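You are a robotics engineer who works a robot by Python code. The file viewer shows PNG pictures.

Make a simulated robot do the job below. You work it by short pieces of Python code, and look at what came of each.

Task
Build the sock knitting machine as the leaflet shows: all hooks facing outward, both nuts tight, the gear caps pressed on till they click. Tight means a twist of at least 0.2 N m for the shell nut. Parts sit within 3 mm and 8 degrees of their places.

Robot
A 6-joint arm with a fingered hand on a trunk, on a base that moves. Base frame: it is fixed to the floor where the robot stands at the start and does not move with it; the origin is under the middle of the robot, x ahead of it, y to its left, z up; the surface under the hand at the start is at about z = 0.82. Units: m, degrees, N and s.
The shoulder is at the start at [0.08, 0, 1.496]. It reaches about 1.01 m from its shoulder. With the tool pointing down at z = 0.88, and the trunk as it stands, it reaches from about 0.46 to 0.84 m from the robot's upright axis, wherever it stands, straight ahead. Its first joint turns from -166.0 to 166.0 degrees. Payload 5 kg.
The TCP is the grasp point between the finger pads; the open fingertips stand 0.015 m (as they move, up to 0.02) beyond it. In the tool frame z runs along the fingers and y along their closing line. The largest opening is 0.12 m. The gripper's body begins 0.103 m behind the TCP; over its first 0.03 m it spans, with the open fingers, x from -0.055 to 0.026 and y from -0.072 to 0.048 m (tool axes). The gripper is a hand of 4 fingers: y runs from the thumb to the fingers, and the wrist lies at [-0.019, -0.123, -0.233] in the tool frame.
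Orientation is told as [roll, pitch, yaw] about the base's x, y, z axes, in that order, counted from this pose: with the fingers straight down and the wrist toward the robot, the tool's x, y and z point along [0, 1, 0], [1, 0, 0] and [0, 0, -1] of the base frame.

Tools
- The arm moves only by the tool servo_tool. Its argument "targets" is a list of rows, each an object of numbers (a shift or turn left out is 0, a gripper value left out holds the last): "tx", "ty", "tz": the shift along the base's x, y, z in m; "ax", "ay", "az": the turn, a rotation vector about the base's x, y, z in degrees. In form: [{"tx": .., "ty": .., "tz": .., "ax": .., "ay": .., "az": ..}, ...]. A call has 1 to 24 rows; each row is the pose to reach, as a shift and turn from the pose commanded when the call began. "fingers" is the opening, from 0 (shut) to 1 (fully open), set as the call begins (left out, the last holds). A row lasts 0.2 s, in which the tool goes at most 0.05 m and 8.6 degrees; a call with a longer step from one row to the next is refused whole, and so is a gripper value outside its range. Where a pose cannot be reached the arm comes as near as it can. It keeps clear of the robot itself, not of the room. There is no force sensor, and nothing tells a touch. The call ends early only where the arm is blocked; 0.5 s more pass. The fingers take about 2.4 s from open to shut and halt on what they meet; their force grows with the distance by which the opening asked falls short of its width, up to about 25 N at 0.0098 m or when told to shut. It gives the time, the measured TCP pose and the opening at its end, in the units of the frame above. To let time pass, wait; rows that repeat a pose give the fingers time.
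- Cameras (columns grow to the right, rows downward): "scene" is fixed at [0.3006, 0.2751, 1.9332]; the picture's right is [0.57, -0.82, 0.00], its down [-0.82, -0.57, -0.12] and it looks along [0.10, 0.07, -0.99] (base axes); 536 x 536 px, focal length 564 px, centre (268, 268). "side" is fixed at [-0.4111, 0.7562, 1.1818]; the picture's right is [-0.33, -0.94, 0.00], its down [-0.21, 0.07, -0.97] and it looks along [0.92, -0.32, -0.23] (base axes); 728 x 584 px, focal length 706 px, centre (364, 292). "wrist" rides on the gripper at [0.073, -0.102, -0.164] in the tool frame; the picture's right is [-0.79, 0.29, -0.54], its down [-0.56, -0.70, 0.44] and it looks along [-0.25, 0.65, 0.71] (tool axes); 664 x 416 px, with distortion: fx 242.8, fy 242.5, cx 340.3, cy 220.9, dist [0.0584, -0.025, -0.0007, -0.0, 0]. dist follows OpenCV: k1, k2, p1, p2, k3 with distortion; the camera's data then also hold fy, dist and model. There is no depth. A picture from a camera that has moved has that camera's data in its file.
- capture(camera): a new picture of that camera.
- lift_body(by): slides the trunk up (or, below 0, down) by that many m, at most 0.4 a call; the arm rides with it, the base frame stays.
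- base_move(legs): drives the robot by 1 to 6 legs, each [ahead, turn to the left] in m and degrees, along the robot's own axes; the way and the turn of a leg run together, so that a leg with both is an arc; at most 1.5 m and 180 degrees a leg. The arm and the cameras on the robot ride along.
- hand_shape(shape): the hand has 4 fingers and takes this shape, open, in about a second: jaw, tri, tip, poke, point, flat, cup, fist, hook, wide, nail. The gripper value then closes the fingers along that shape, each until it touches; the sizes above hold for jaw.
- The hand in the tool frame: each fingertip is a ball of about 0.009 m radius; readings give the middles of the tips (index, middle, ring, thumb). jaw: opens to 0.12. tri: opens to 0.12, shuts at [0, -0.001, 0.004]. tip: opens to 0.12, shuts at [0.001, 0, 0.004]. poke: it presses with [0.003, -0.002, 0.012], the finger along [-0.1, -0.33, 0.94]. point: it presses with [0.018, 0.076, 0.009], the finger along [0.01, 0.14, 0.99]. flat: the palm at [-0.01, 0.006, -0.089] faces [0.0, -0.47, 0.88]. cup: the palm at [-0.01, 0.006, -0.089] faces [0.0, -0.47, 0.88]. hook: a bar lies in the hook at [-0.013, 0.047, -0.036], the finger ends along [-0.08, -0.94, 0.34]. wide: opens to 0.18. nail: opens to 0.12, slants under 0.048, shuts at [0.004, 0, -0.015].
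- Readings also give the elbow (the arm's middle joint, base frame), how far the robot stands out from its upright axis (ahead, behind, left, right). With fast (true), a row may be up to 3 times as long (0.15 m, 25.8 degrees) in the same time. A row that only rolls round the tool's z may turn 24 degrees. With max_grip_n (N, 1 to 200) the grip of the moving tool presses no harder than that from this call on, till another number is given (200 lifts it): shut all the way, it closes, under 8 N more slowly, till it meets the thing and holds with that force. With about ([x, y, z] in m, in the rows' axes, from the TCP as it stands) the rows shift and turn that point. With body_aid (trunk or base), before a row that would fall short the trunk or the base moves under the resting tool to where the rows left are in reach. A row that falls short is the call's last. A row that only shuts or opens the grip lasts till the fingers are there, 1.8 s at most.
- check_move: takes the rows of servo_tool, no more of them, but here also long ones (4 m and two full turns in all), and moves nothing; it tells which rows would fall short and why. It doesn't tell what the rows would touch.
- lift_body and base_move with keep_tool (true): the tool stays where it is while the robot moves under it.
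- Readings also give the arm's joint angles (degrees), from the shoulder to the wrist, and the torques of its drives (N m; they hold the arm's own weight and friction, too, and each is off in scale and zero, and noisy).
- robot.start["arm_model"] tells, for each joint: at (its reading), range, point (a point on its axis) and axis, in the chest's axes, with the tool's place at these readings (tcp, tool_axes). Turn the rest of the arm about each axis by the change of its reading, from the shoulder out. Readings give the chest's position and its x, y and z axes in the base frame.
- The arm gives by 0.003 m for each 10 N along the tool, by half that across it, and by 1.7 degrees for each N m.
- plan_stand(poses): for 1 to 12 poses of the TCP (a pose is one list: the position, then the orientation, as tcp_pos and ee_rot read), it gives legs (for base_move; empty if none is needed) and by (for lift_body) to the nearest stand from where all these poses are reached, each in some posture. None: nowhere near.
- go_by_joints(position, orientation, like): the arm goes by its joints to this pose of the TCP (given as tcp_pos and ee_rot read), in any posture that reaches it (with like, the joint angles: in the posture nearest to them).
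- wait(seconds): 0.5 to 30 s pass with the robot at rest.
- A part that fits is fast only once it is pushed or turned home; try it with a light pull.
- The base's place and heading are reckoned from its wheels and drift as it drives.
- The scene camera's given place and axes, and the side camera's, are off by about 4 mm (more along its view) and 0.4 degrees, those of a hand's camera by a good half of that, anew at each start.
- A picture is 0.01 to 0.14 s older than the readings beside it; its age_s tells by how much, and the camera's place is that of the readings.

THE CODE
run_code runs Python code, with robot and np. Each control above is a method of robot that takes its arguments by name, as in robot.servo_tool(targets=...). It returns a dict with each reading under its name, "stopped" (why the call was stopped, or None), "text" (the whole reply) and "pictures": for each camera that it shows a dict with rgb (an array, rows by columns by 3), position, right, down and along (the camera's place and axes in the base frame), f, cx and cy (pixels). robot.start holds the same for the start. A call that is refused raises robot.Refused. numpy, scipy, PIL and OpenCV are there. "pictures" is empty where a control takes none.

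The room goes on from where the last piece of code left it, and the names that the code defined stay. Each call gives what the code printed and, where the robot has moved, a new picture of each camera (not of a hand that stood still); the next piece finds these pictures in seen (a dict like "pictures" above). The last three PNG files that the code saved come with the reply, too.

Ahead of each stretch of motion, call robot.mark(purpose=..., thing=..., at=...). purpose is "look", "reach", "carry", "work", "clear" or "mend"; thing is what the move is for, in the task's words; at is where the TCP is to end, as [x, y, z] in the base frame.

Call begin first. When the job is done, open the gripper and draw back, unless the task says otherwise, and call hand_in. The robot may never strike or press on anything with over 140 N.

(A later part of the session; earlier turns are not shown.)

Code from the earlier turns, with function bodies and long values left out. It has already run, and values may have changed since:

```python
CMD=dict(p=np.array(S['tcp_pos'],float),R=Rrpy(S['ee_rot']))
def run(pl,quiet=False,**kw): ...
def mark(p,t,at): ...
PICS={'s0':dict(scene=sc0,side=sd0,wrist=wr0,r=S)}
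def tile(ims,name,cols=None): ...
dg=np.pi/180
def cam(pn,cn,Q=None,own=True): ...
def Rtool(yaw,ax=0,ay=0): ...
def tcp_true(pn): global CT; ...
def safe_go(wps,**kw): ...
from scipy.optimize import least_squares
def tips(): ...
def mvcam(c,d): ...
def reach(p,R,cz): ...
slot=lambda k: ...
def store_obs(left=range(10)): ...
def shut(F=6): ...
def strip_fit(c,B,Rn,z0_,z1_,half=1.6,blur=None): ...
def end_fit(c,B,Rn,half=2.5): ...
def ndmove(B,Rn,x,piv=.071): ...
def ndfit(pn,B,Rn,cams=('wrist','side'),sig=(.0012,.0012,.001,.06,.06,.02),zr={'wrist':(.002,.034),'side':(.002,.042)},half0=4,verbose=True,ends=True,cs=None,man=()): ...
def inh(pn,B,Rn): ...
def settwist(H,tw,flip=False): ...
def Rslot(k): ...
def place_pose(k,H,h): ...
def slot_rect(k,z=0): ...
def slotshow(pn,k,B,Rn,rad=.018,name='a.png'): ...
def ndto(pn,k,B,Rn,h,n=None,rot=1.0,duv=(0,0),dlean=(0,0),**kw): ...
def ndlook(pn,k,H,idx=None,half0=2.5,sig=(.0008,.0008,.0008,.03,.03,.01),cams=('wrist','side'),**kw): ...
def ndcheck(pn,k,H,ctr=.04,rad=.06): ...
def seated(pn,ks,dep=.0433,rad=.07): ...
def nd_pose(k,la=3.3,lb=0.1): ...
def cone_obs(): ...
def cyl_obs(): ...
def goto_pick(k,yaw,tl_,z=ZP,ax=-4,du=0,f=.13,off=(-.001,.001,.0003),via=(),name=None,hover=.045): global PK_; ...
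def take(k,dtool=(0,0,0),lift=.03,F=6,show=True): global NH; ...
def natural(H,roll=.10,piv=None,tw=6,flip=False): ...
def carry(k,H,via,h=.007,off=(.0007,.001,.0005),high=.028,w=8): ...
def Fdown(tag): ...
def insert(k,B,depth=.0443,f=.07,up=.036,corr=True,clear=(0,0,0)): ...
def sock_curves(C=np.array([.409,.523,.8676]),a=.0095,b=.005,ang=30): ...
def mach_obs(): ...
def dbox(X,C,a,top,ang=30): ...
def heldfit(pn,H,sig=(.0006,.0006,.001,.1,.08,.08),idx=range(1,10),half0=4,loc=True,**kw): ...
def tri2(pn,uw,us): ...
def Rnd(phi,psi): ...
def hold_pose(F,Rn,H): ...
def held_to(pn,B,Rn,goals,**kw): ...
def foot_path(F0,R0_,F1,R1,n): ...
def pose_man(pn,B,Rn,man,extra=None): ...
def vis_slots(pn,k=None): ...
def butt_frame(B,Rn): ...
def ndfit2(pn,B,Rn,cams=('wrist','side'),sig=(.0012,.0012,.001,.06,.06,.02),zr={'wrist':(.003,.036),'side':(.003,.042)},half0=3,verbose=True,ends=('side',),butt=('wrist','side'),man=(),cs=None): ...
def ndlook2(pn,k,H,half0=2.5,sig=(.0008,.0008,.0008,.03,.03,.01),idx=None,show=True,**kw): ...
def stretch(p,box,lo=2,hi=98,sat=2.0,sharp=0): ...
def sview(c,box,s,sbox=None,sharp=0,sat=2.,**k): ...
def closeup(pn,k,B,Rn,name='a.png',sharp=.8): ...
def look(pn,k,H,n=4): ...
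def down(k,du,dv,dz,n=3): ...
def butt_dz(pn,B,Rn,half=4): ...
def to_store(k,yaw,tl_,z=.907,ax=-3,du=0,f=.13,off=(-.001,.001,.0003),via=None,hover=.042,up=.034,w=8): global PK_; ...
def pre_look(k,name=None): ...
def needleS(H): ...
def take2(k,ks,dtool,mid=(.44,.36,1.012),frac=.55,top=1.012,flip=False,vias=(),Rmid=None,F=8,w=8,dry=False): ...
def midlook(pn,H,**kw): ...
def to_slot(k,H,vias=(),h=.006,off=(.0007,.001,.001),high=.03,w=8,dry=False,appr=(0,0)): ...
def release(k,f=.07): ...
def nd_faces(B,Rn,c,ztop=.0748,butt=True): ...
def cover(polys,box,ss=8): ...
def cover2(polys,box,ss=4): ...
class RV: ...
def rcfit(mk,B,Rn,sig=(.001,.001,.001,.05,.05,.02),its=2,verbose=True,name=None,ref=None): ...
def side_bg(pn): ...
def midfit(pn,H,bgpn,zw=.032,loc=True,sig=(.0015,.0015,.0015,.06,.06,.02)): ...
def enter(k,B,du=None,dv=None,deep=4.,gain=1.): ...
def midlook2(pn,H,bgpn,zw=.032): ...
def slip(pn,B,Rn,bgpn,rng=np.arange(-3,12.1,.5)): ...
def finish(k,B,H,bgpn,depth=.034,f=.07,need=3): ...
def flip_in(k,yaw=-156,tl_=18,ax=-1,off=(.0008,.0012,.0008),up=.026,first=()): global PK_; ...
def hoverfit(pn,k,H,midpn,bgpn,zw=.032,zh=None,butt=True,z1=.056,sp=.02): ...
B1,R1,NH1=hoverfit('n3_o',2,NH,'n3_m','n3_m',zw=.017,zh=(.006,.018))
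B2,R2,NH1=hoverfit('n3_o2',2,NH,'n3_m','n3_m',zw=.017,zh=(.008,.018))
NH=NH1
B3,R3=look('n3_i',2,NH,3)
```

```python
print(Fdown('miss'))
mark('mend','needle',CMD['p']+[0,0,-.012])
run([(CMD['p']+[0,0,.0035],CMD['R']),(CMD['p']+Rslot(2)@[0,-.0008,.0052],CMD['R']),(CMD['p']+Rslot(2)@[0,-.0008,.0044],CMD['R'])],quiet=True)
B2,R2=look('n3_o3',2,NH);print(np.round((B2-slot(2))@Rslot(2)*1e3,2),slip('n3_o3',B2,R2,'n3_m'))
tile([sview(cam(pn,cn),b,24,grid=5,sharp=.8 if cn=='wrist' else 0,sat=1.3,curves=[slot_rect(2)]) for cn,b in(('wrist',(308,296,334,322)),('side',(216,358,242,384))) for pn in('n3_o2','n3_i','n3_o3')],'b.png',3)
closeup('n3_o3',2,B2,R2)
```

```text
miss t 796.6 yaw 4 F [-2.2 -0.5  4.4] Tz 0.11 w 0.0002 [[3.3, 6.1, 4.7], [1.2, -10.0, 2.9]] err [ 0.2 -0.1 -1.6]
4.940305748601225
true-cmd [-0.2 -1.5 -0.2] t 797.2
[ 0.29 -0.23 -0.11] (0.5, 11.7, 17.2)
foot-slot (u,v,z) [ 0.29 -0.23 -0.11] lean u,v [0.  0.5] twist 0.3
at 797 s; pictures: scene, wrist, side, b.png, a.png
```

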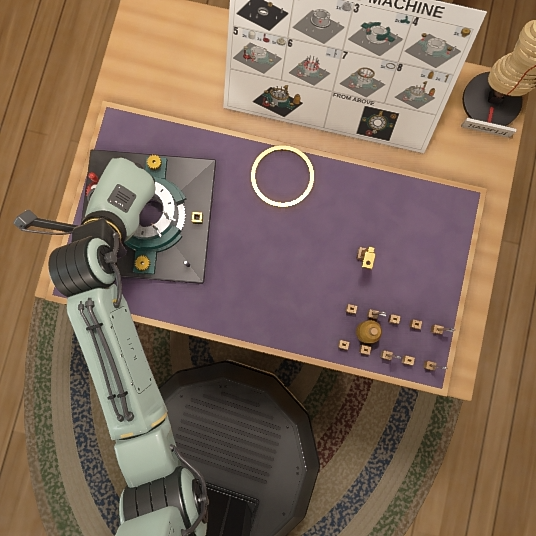

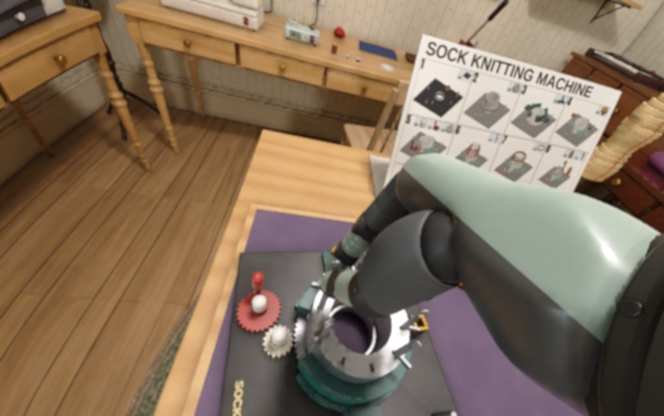

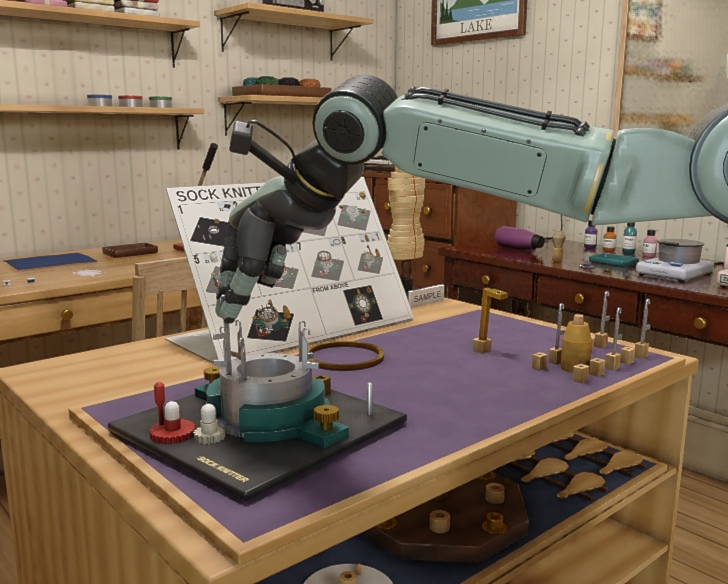

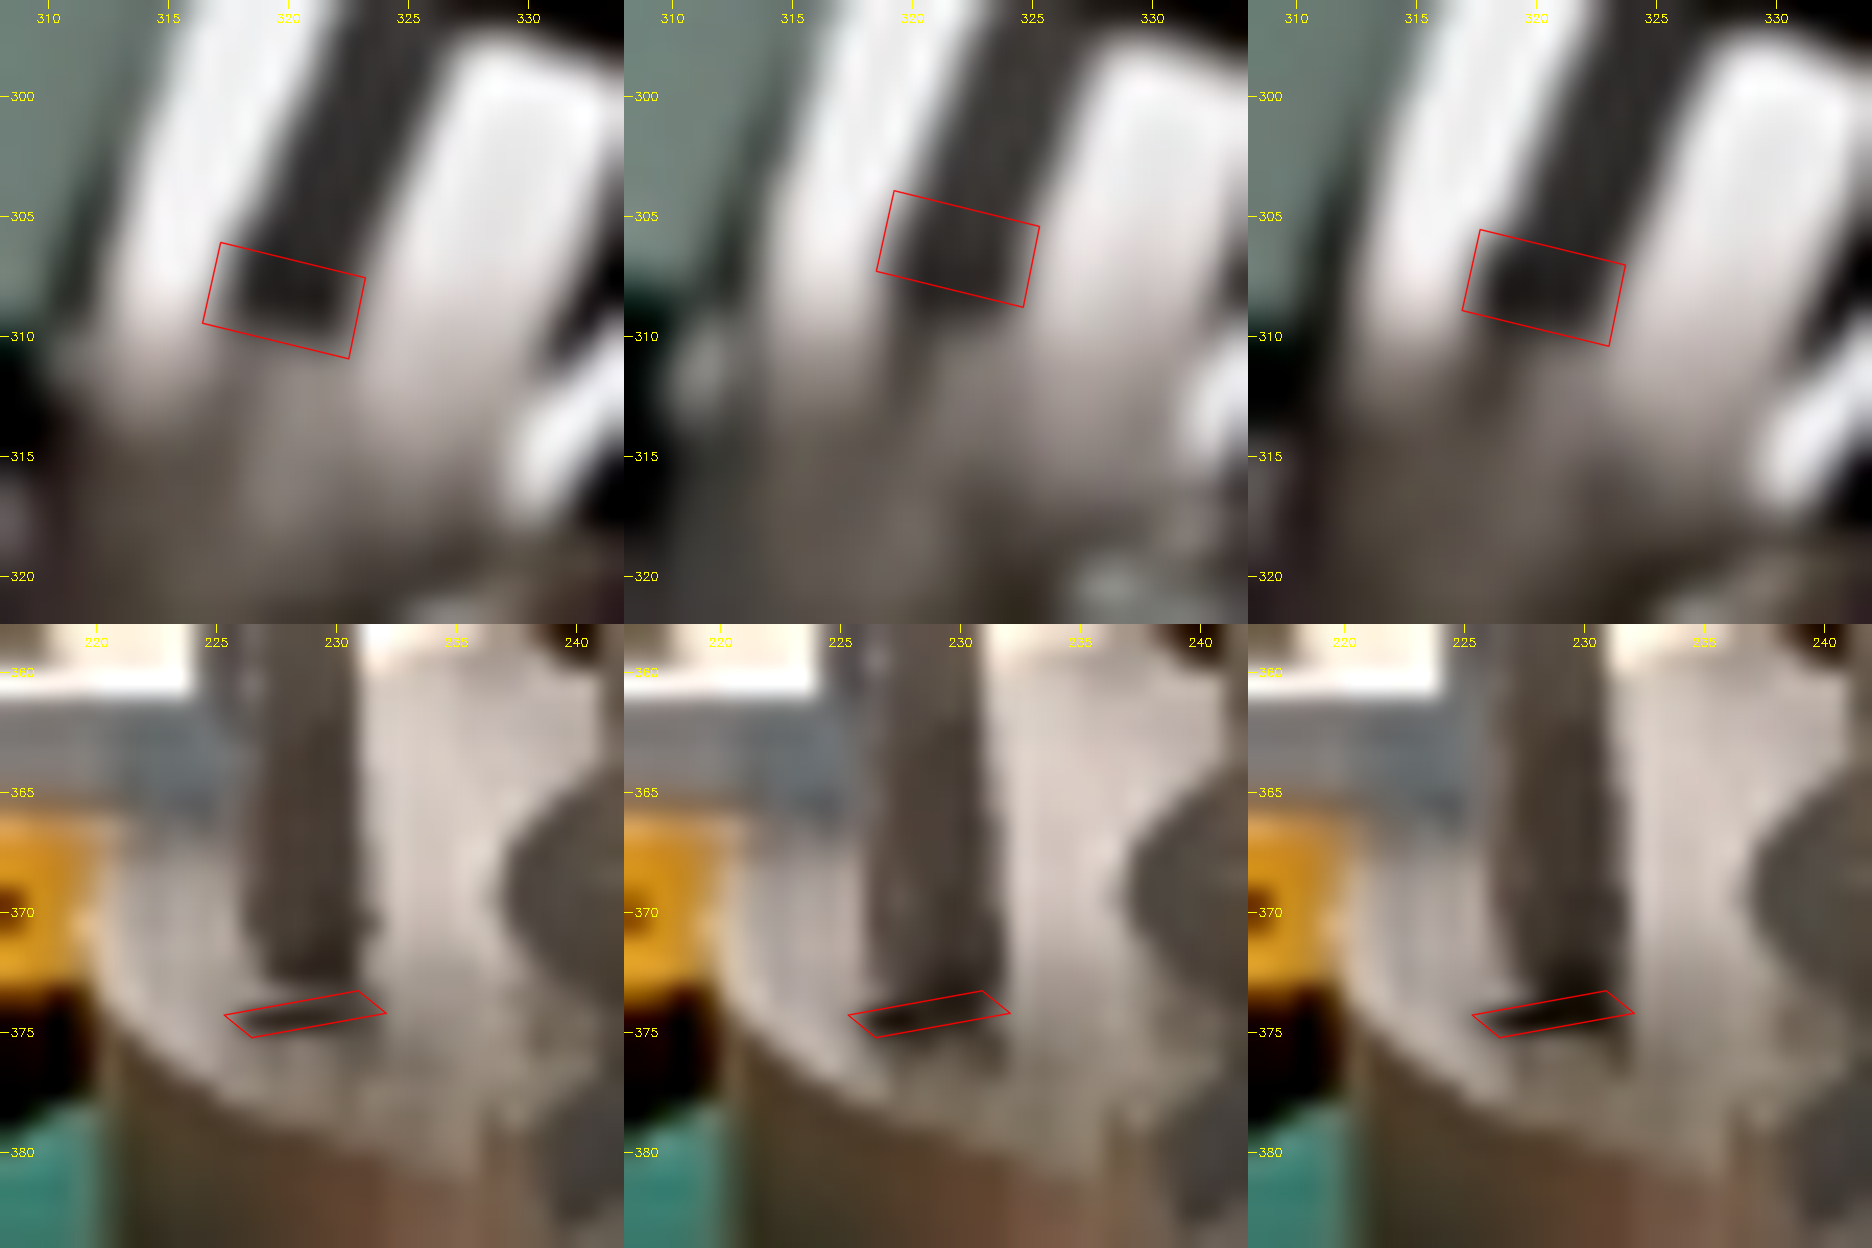

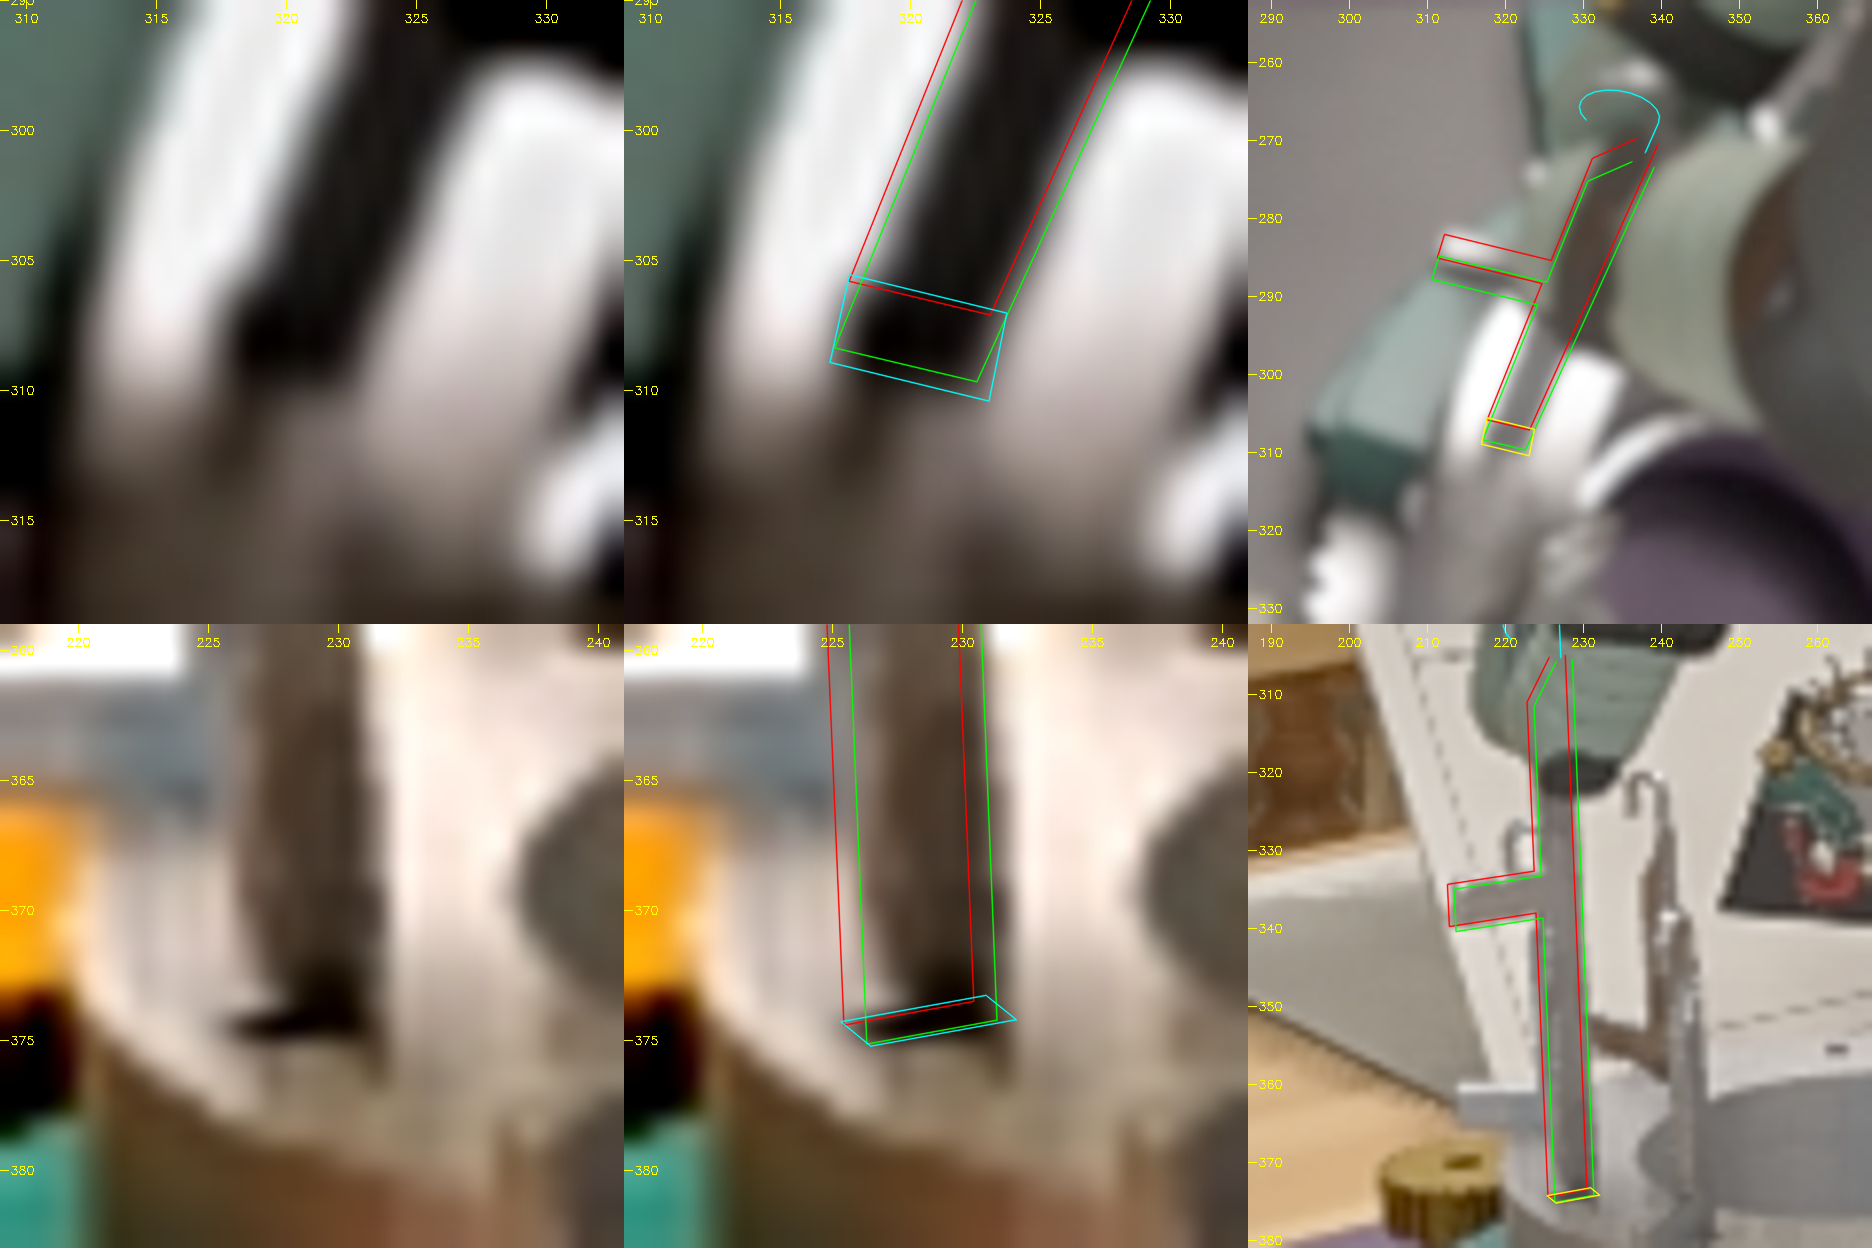

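```python
p0=CMD['p'].copy();run([(p0+Rslot(2)@[.4,-.85,z]*1e-3,CMD['R']) for z in(.6,-.8,-2.6,-4.5)],quiet=True);print(Fdown('try2'))
B3,R3=look('n3_i2',2,NH,3);closeup('n3_i2',2,B3,R3);print(slip('n3_i2',B3,R3,'n3_m'))
```

```text
try2 t 798.3 yaw 4 F [-0.3  0.1  0.3] Tz -0.07 w 0.0002 [[3.3, 6.1, 4.7], [1.2, -10.0, 2.9]] err [-2.  -0.   0.6]
0.383243017893305
true-cmd [-0.6 -2.  -0.6] t 798.3
foot-slot (u,v,z) [ 0.41 -0.49 -5.04] lean u,v [-0.   0.4] twist 0.3
(1.5, 11.2, 16.1)
at 798 s; pictures: scene, wrist, side, a.png
```

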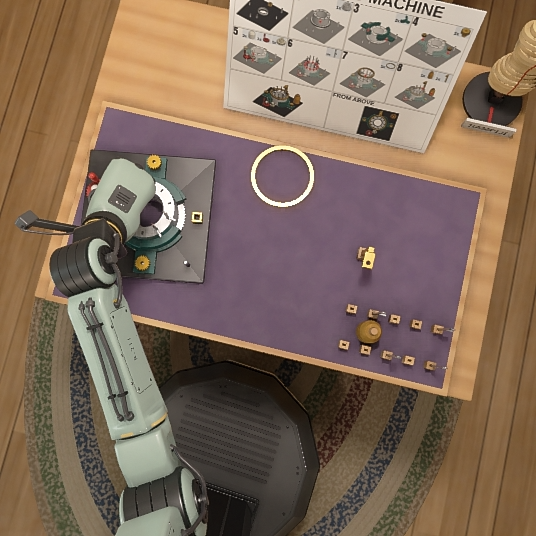

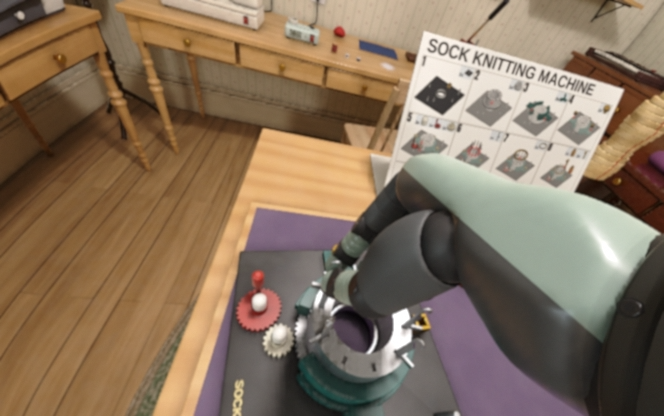

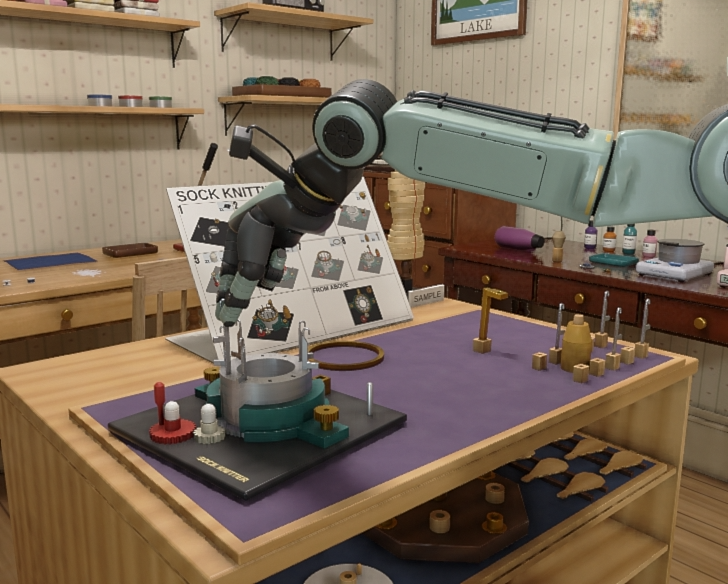

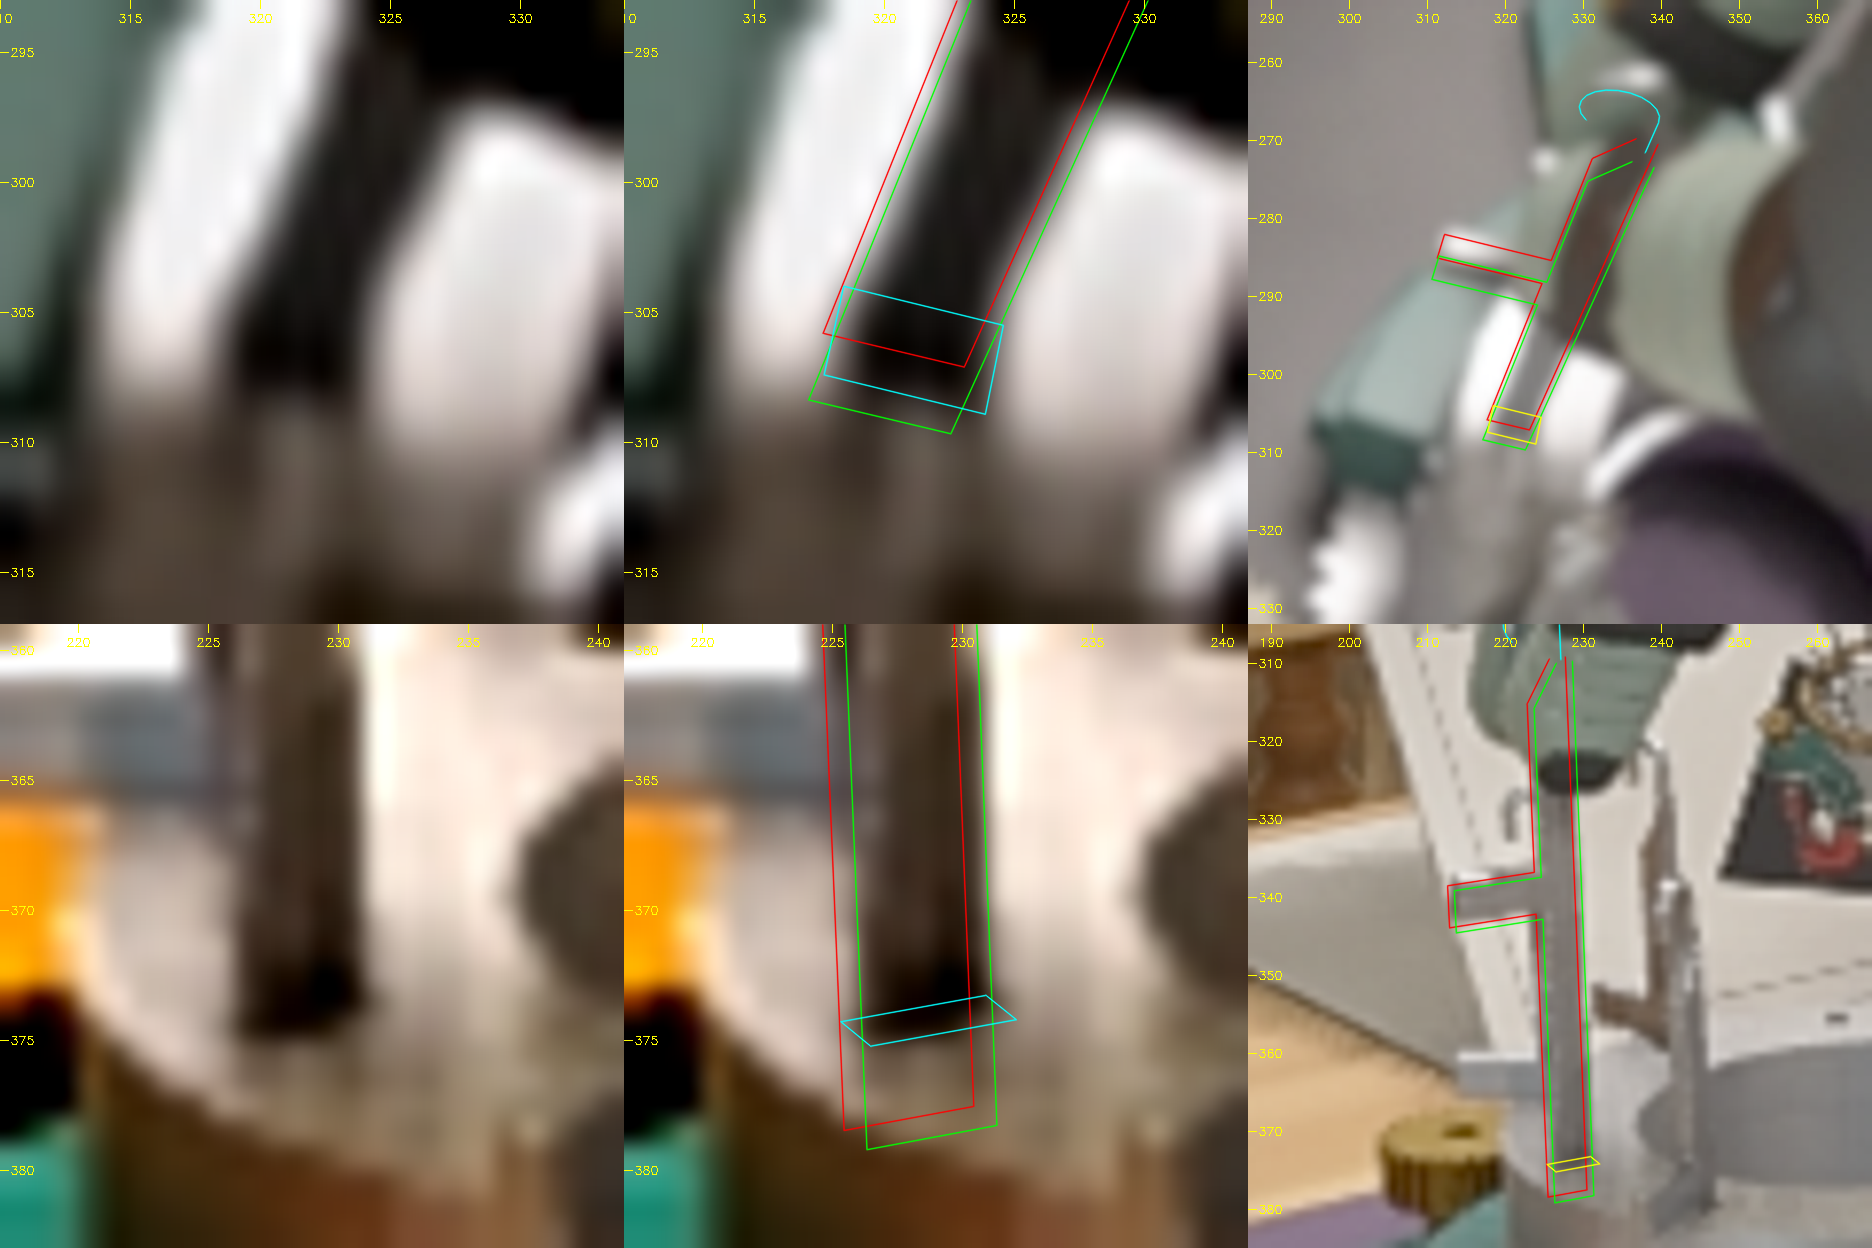

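```python
NH=(NH[0]+NH[1][:,2]*.001,NH[1]);B3=B3+[0,0,.001]
finish(2,B3,NH,'n3_m');Fdown('')
```

```text
depth 18 ('h1', 3)
true-cmd [-1.3 -1.8 -0.6] t 799.1
[  0.4   0.3 -18. ] (0.0, 10.4, 15.7)
 t 800.6 yaw 4 F [-0.3  0.3  0.2] Tz 0.08 w 0.0083 [[2.1, 14.2, 5.6], [-0.6, -14.7, 2.5]] err [-1.7  0.2  0.3]
at 801 s; pictures: scene, wrist, side, b.png, a.png
```

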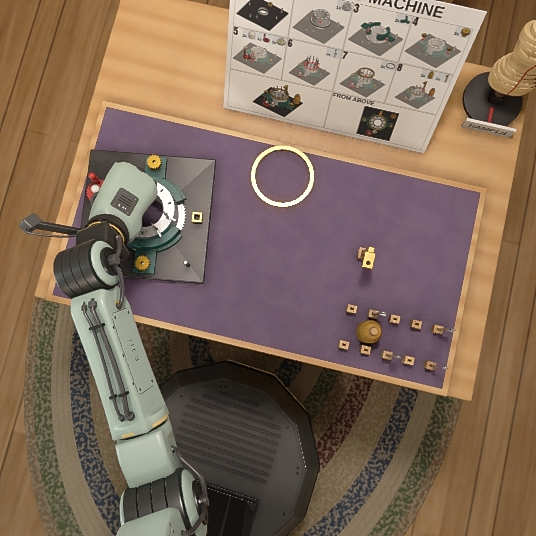

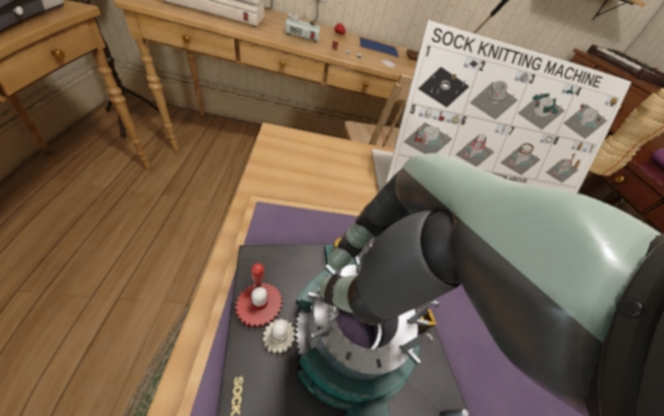

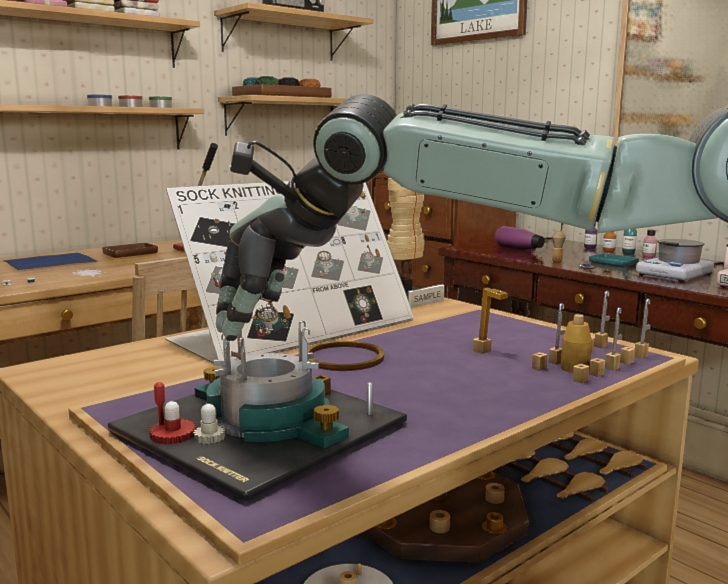

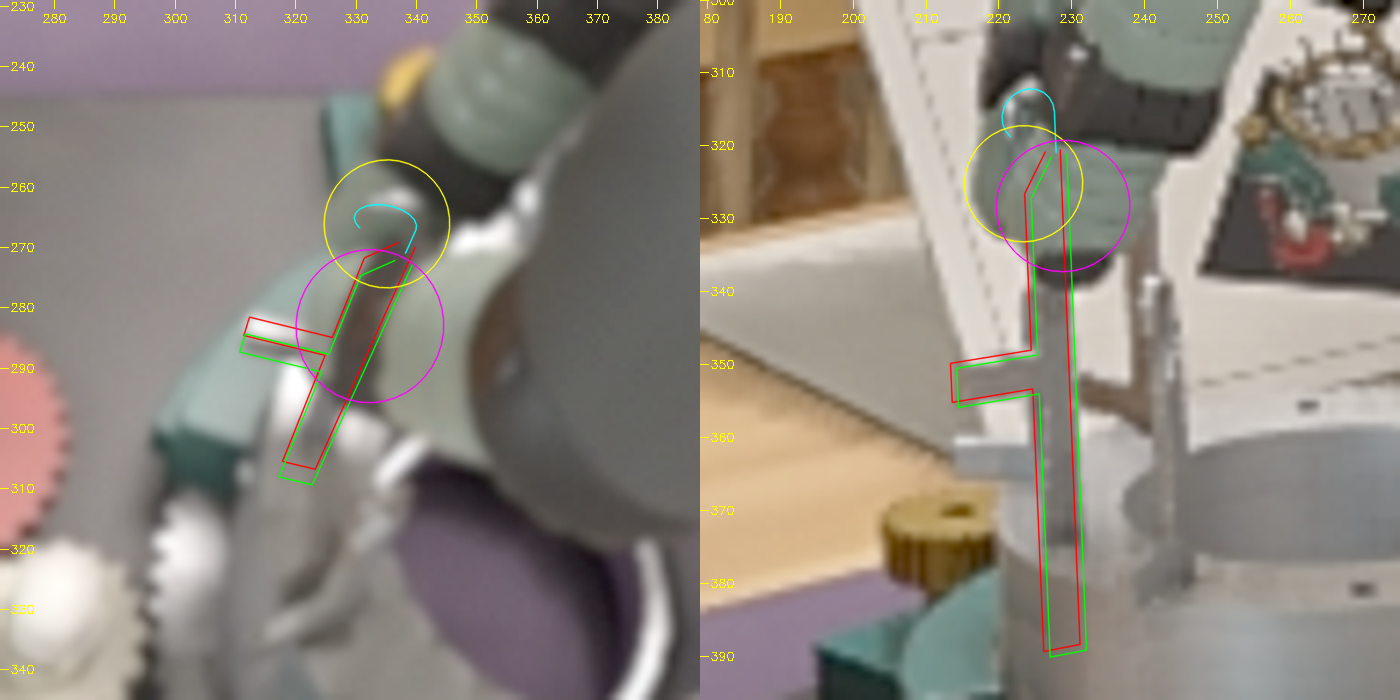

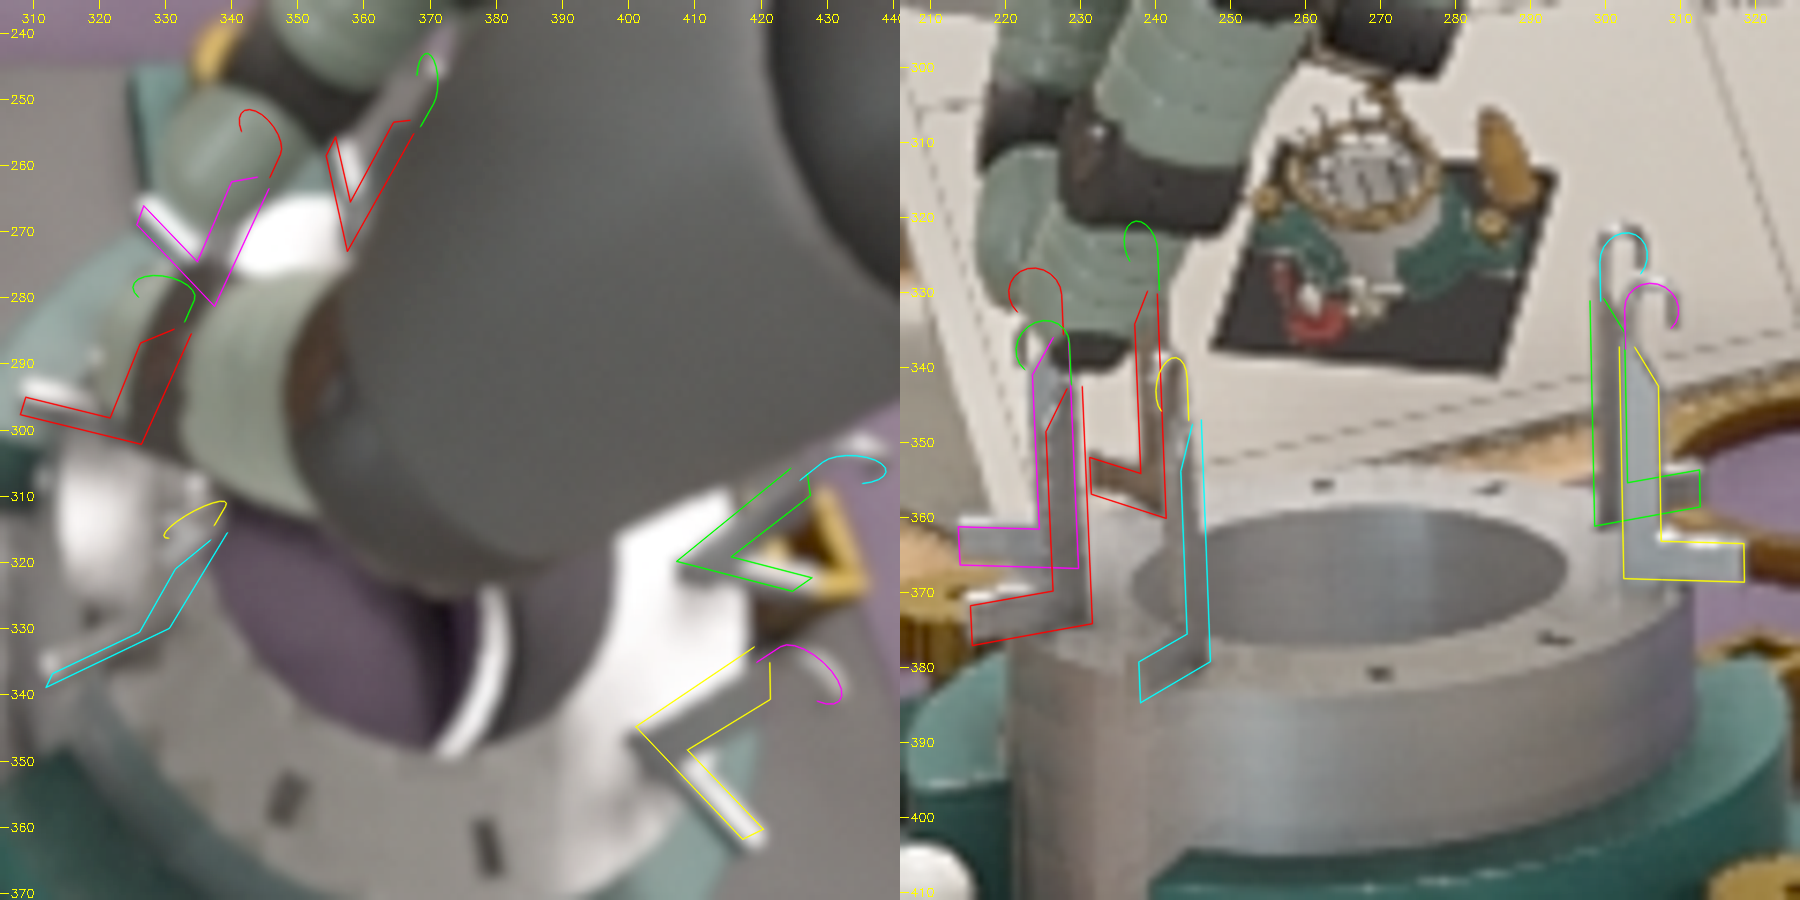

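```python
wps,tg=to_store(7,17,18,via=[(np.array([.39,.52,1.0]),Rtool(8,-3,20)),(np.array([.43,.28,.995]),Rtool(13,-3,19))],up=.03,off=(0,.003,.001))
mark('reach','needle',tg);safe_go(wps,rad=.03,fingers=.13,max_grip_n=20);tips();pre_look(7)
```

```text
19 rows; least clearance [('cone2', 26), ('cone2', 29)] start [('h3', 14), ('h3', 28), ('h0', 37)] end ('cone2', 26)
t 804.9 tcp [0.4048, 0.0728, 0.9103] [18.2, -2.7, 16.1] err mm [-0.3  0.1 -1.6] deg [ 0.11  0.29 -0.42] w 0.017 stop None
   q [58.0, 3.3, 0.0, 87.5, 42.4, -82.5, -53.5] tq [-0.63, 12.31, 1.18, 10.08, 1.45, 0.17, 0.17] chest [-0.0792, 0.1855, 1.5571]
t 804.9 gap 34.0 w 0.017 [[2.1, 15.9, 5.1], [-0.1, -18.0, 3.6]]
tips in needle frame [[-1.2, 16.6, 74.3], [-2.0, -17.4, 73.4]]
at 805 s; pictures: scene, wrist, side, a.png
```

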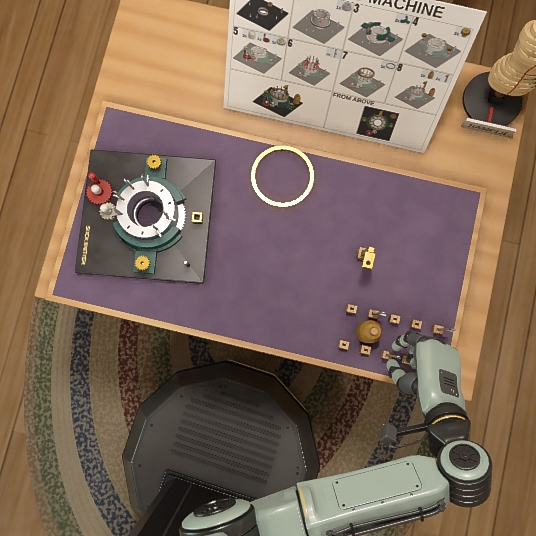

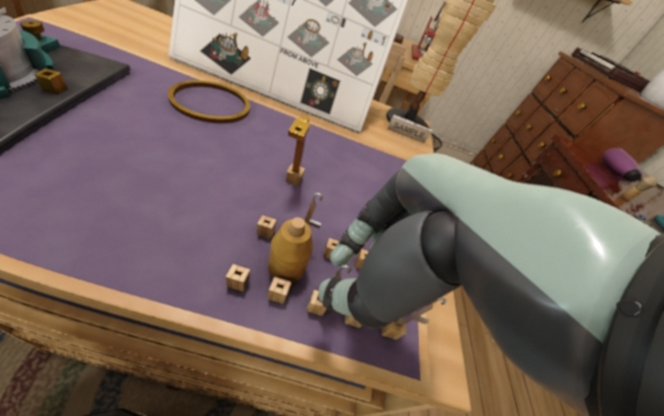

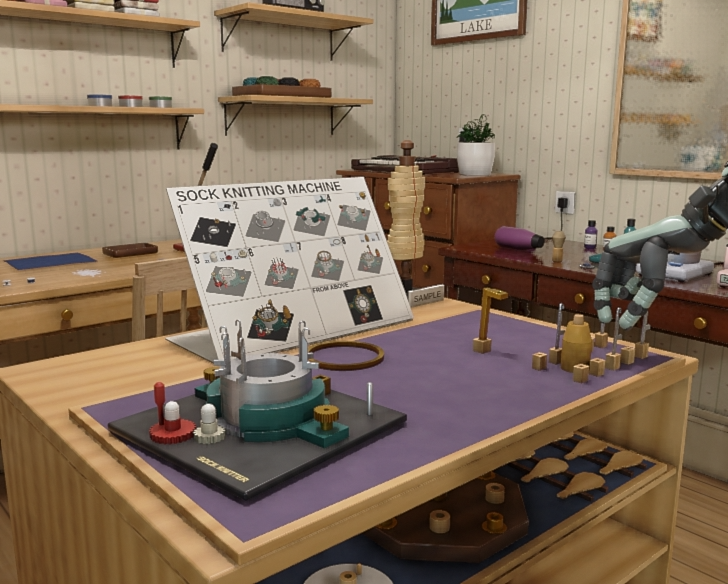

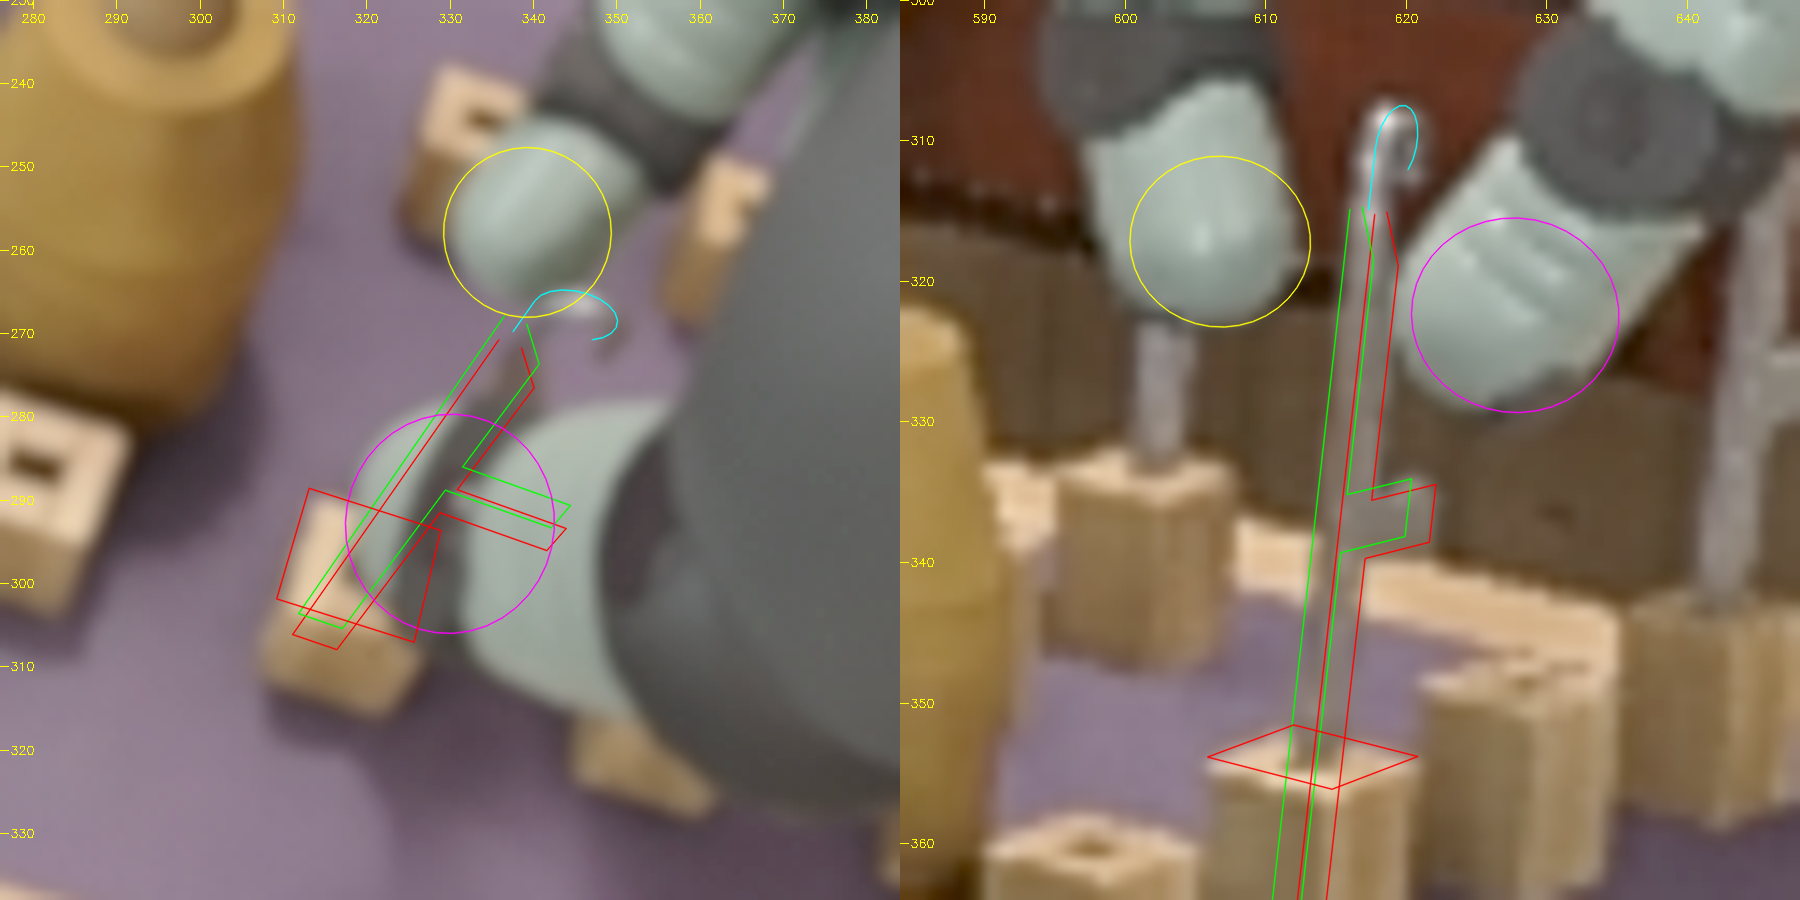

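```python
H0=take2(7,8,(-1.9,0,.6),mid=(.44,.40,1.0),frac=.65,vias=[(CMD['p']+[.004,.008,.098],CMD['R'],.03),(np.array([.44,.26,1.006]),Rtool(25,-3,17))])
NH=midlook2('n7_m',H0,'n7_pre',zw=.02)
```

```text
14 rows [('core', 19), ('core', 25), ('blk6', 27)] place rpy [15. -3. 41.] [42.73  0.52]
t 807.3 gap 18.5 w 0.0022 [[2.6, 9.1, 5.6], [0.0, -9.0, 2.8]]
t 810.6 tcp [0.4399, 0.4027, 1.0006] [16.0, -2.8, 32.0] err mm [-0.1  2.7  0.6] deg [-0.03  0.28 -0.54] w 0.0023 stop None
   q [9.6, 0.2, 0.0, 106.6, 28.5, -75.0, -18.7] tq [0.32, 11.78, 0.69, 11.06, 1.15, 1.08, 0.2] chest [-0.0794, 0.1855, 1.5571]
rc [ 0.1 -0.4  1.7] [-0.3  0.4  1.5] foot moved [-0.34 -0.73  1.74] sd [0.11 0.14 0.27] rms [1.7, 11.1]
in hand: foot [-18.6  -1.5  75.1] axis [ 0.256  0.062 -0.965] hook [-0.957  0.159 -0.244]
at 811 s; pictures: scene, wrist, side, b.png, a.png
```

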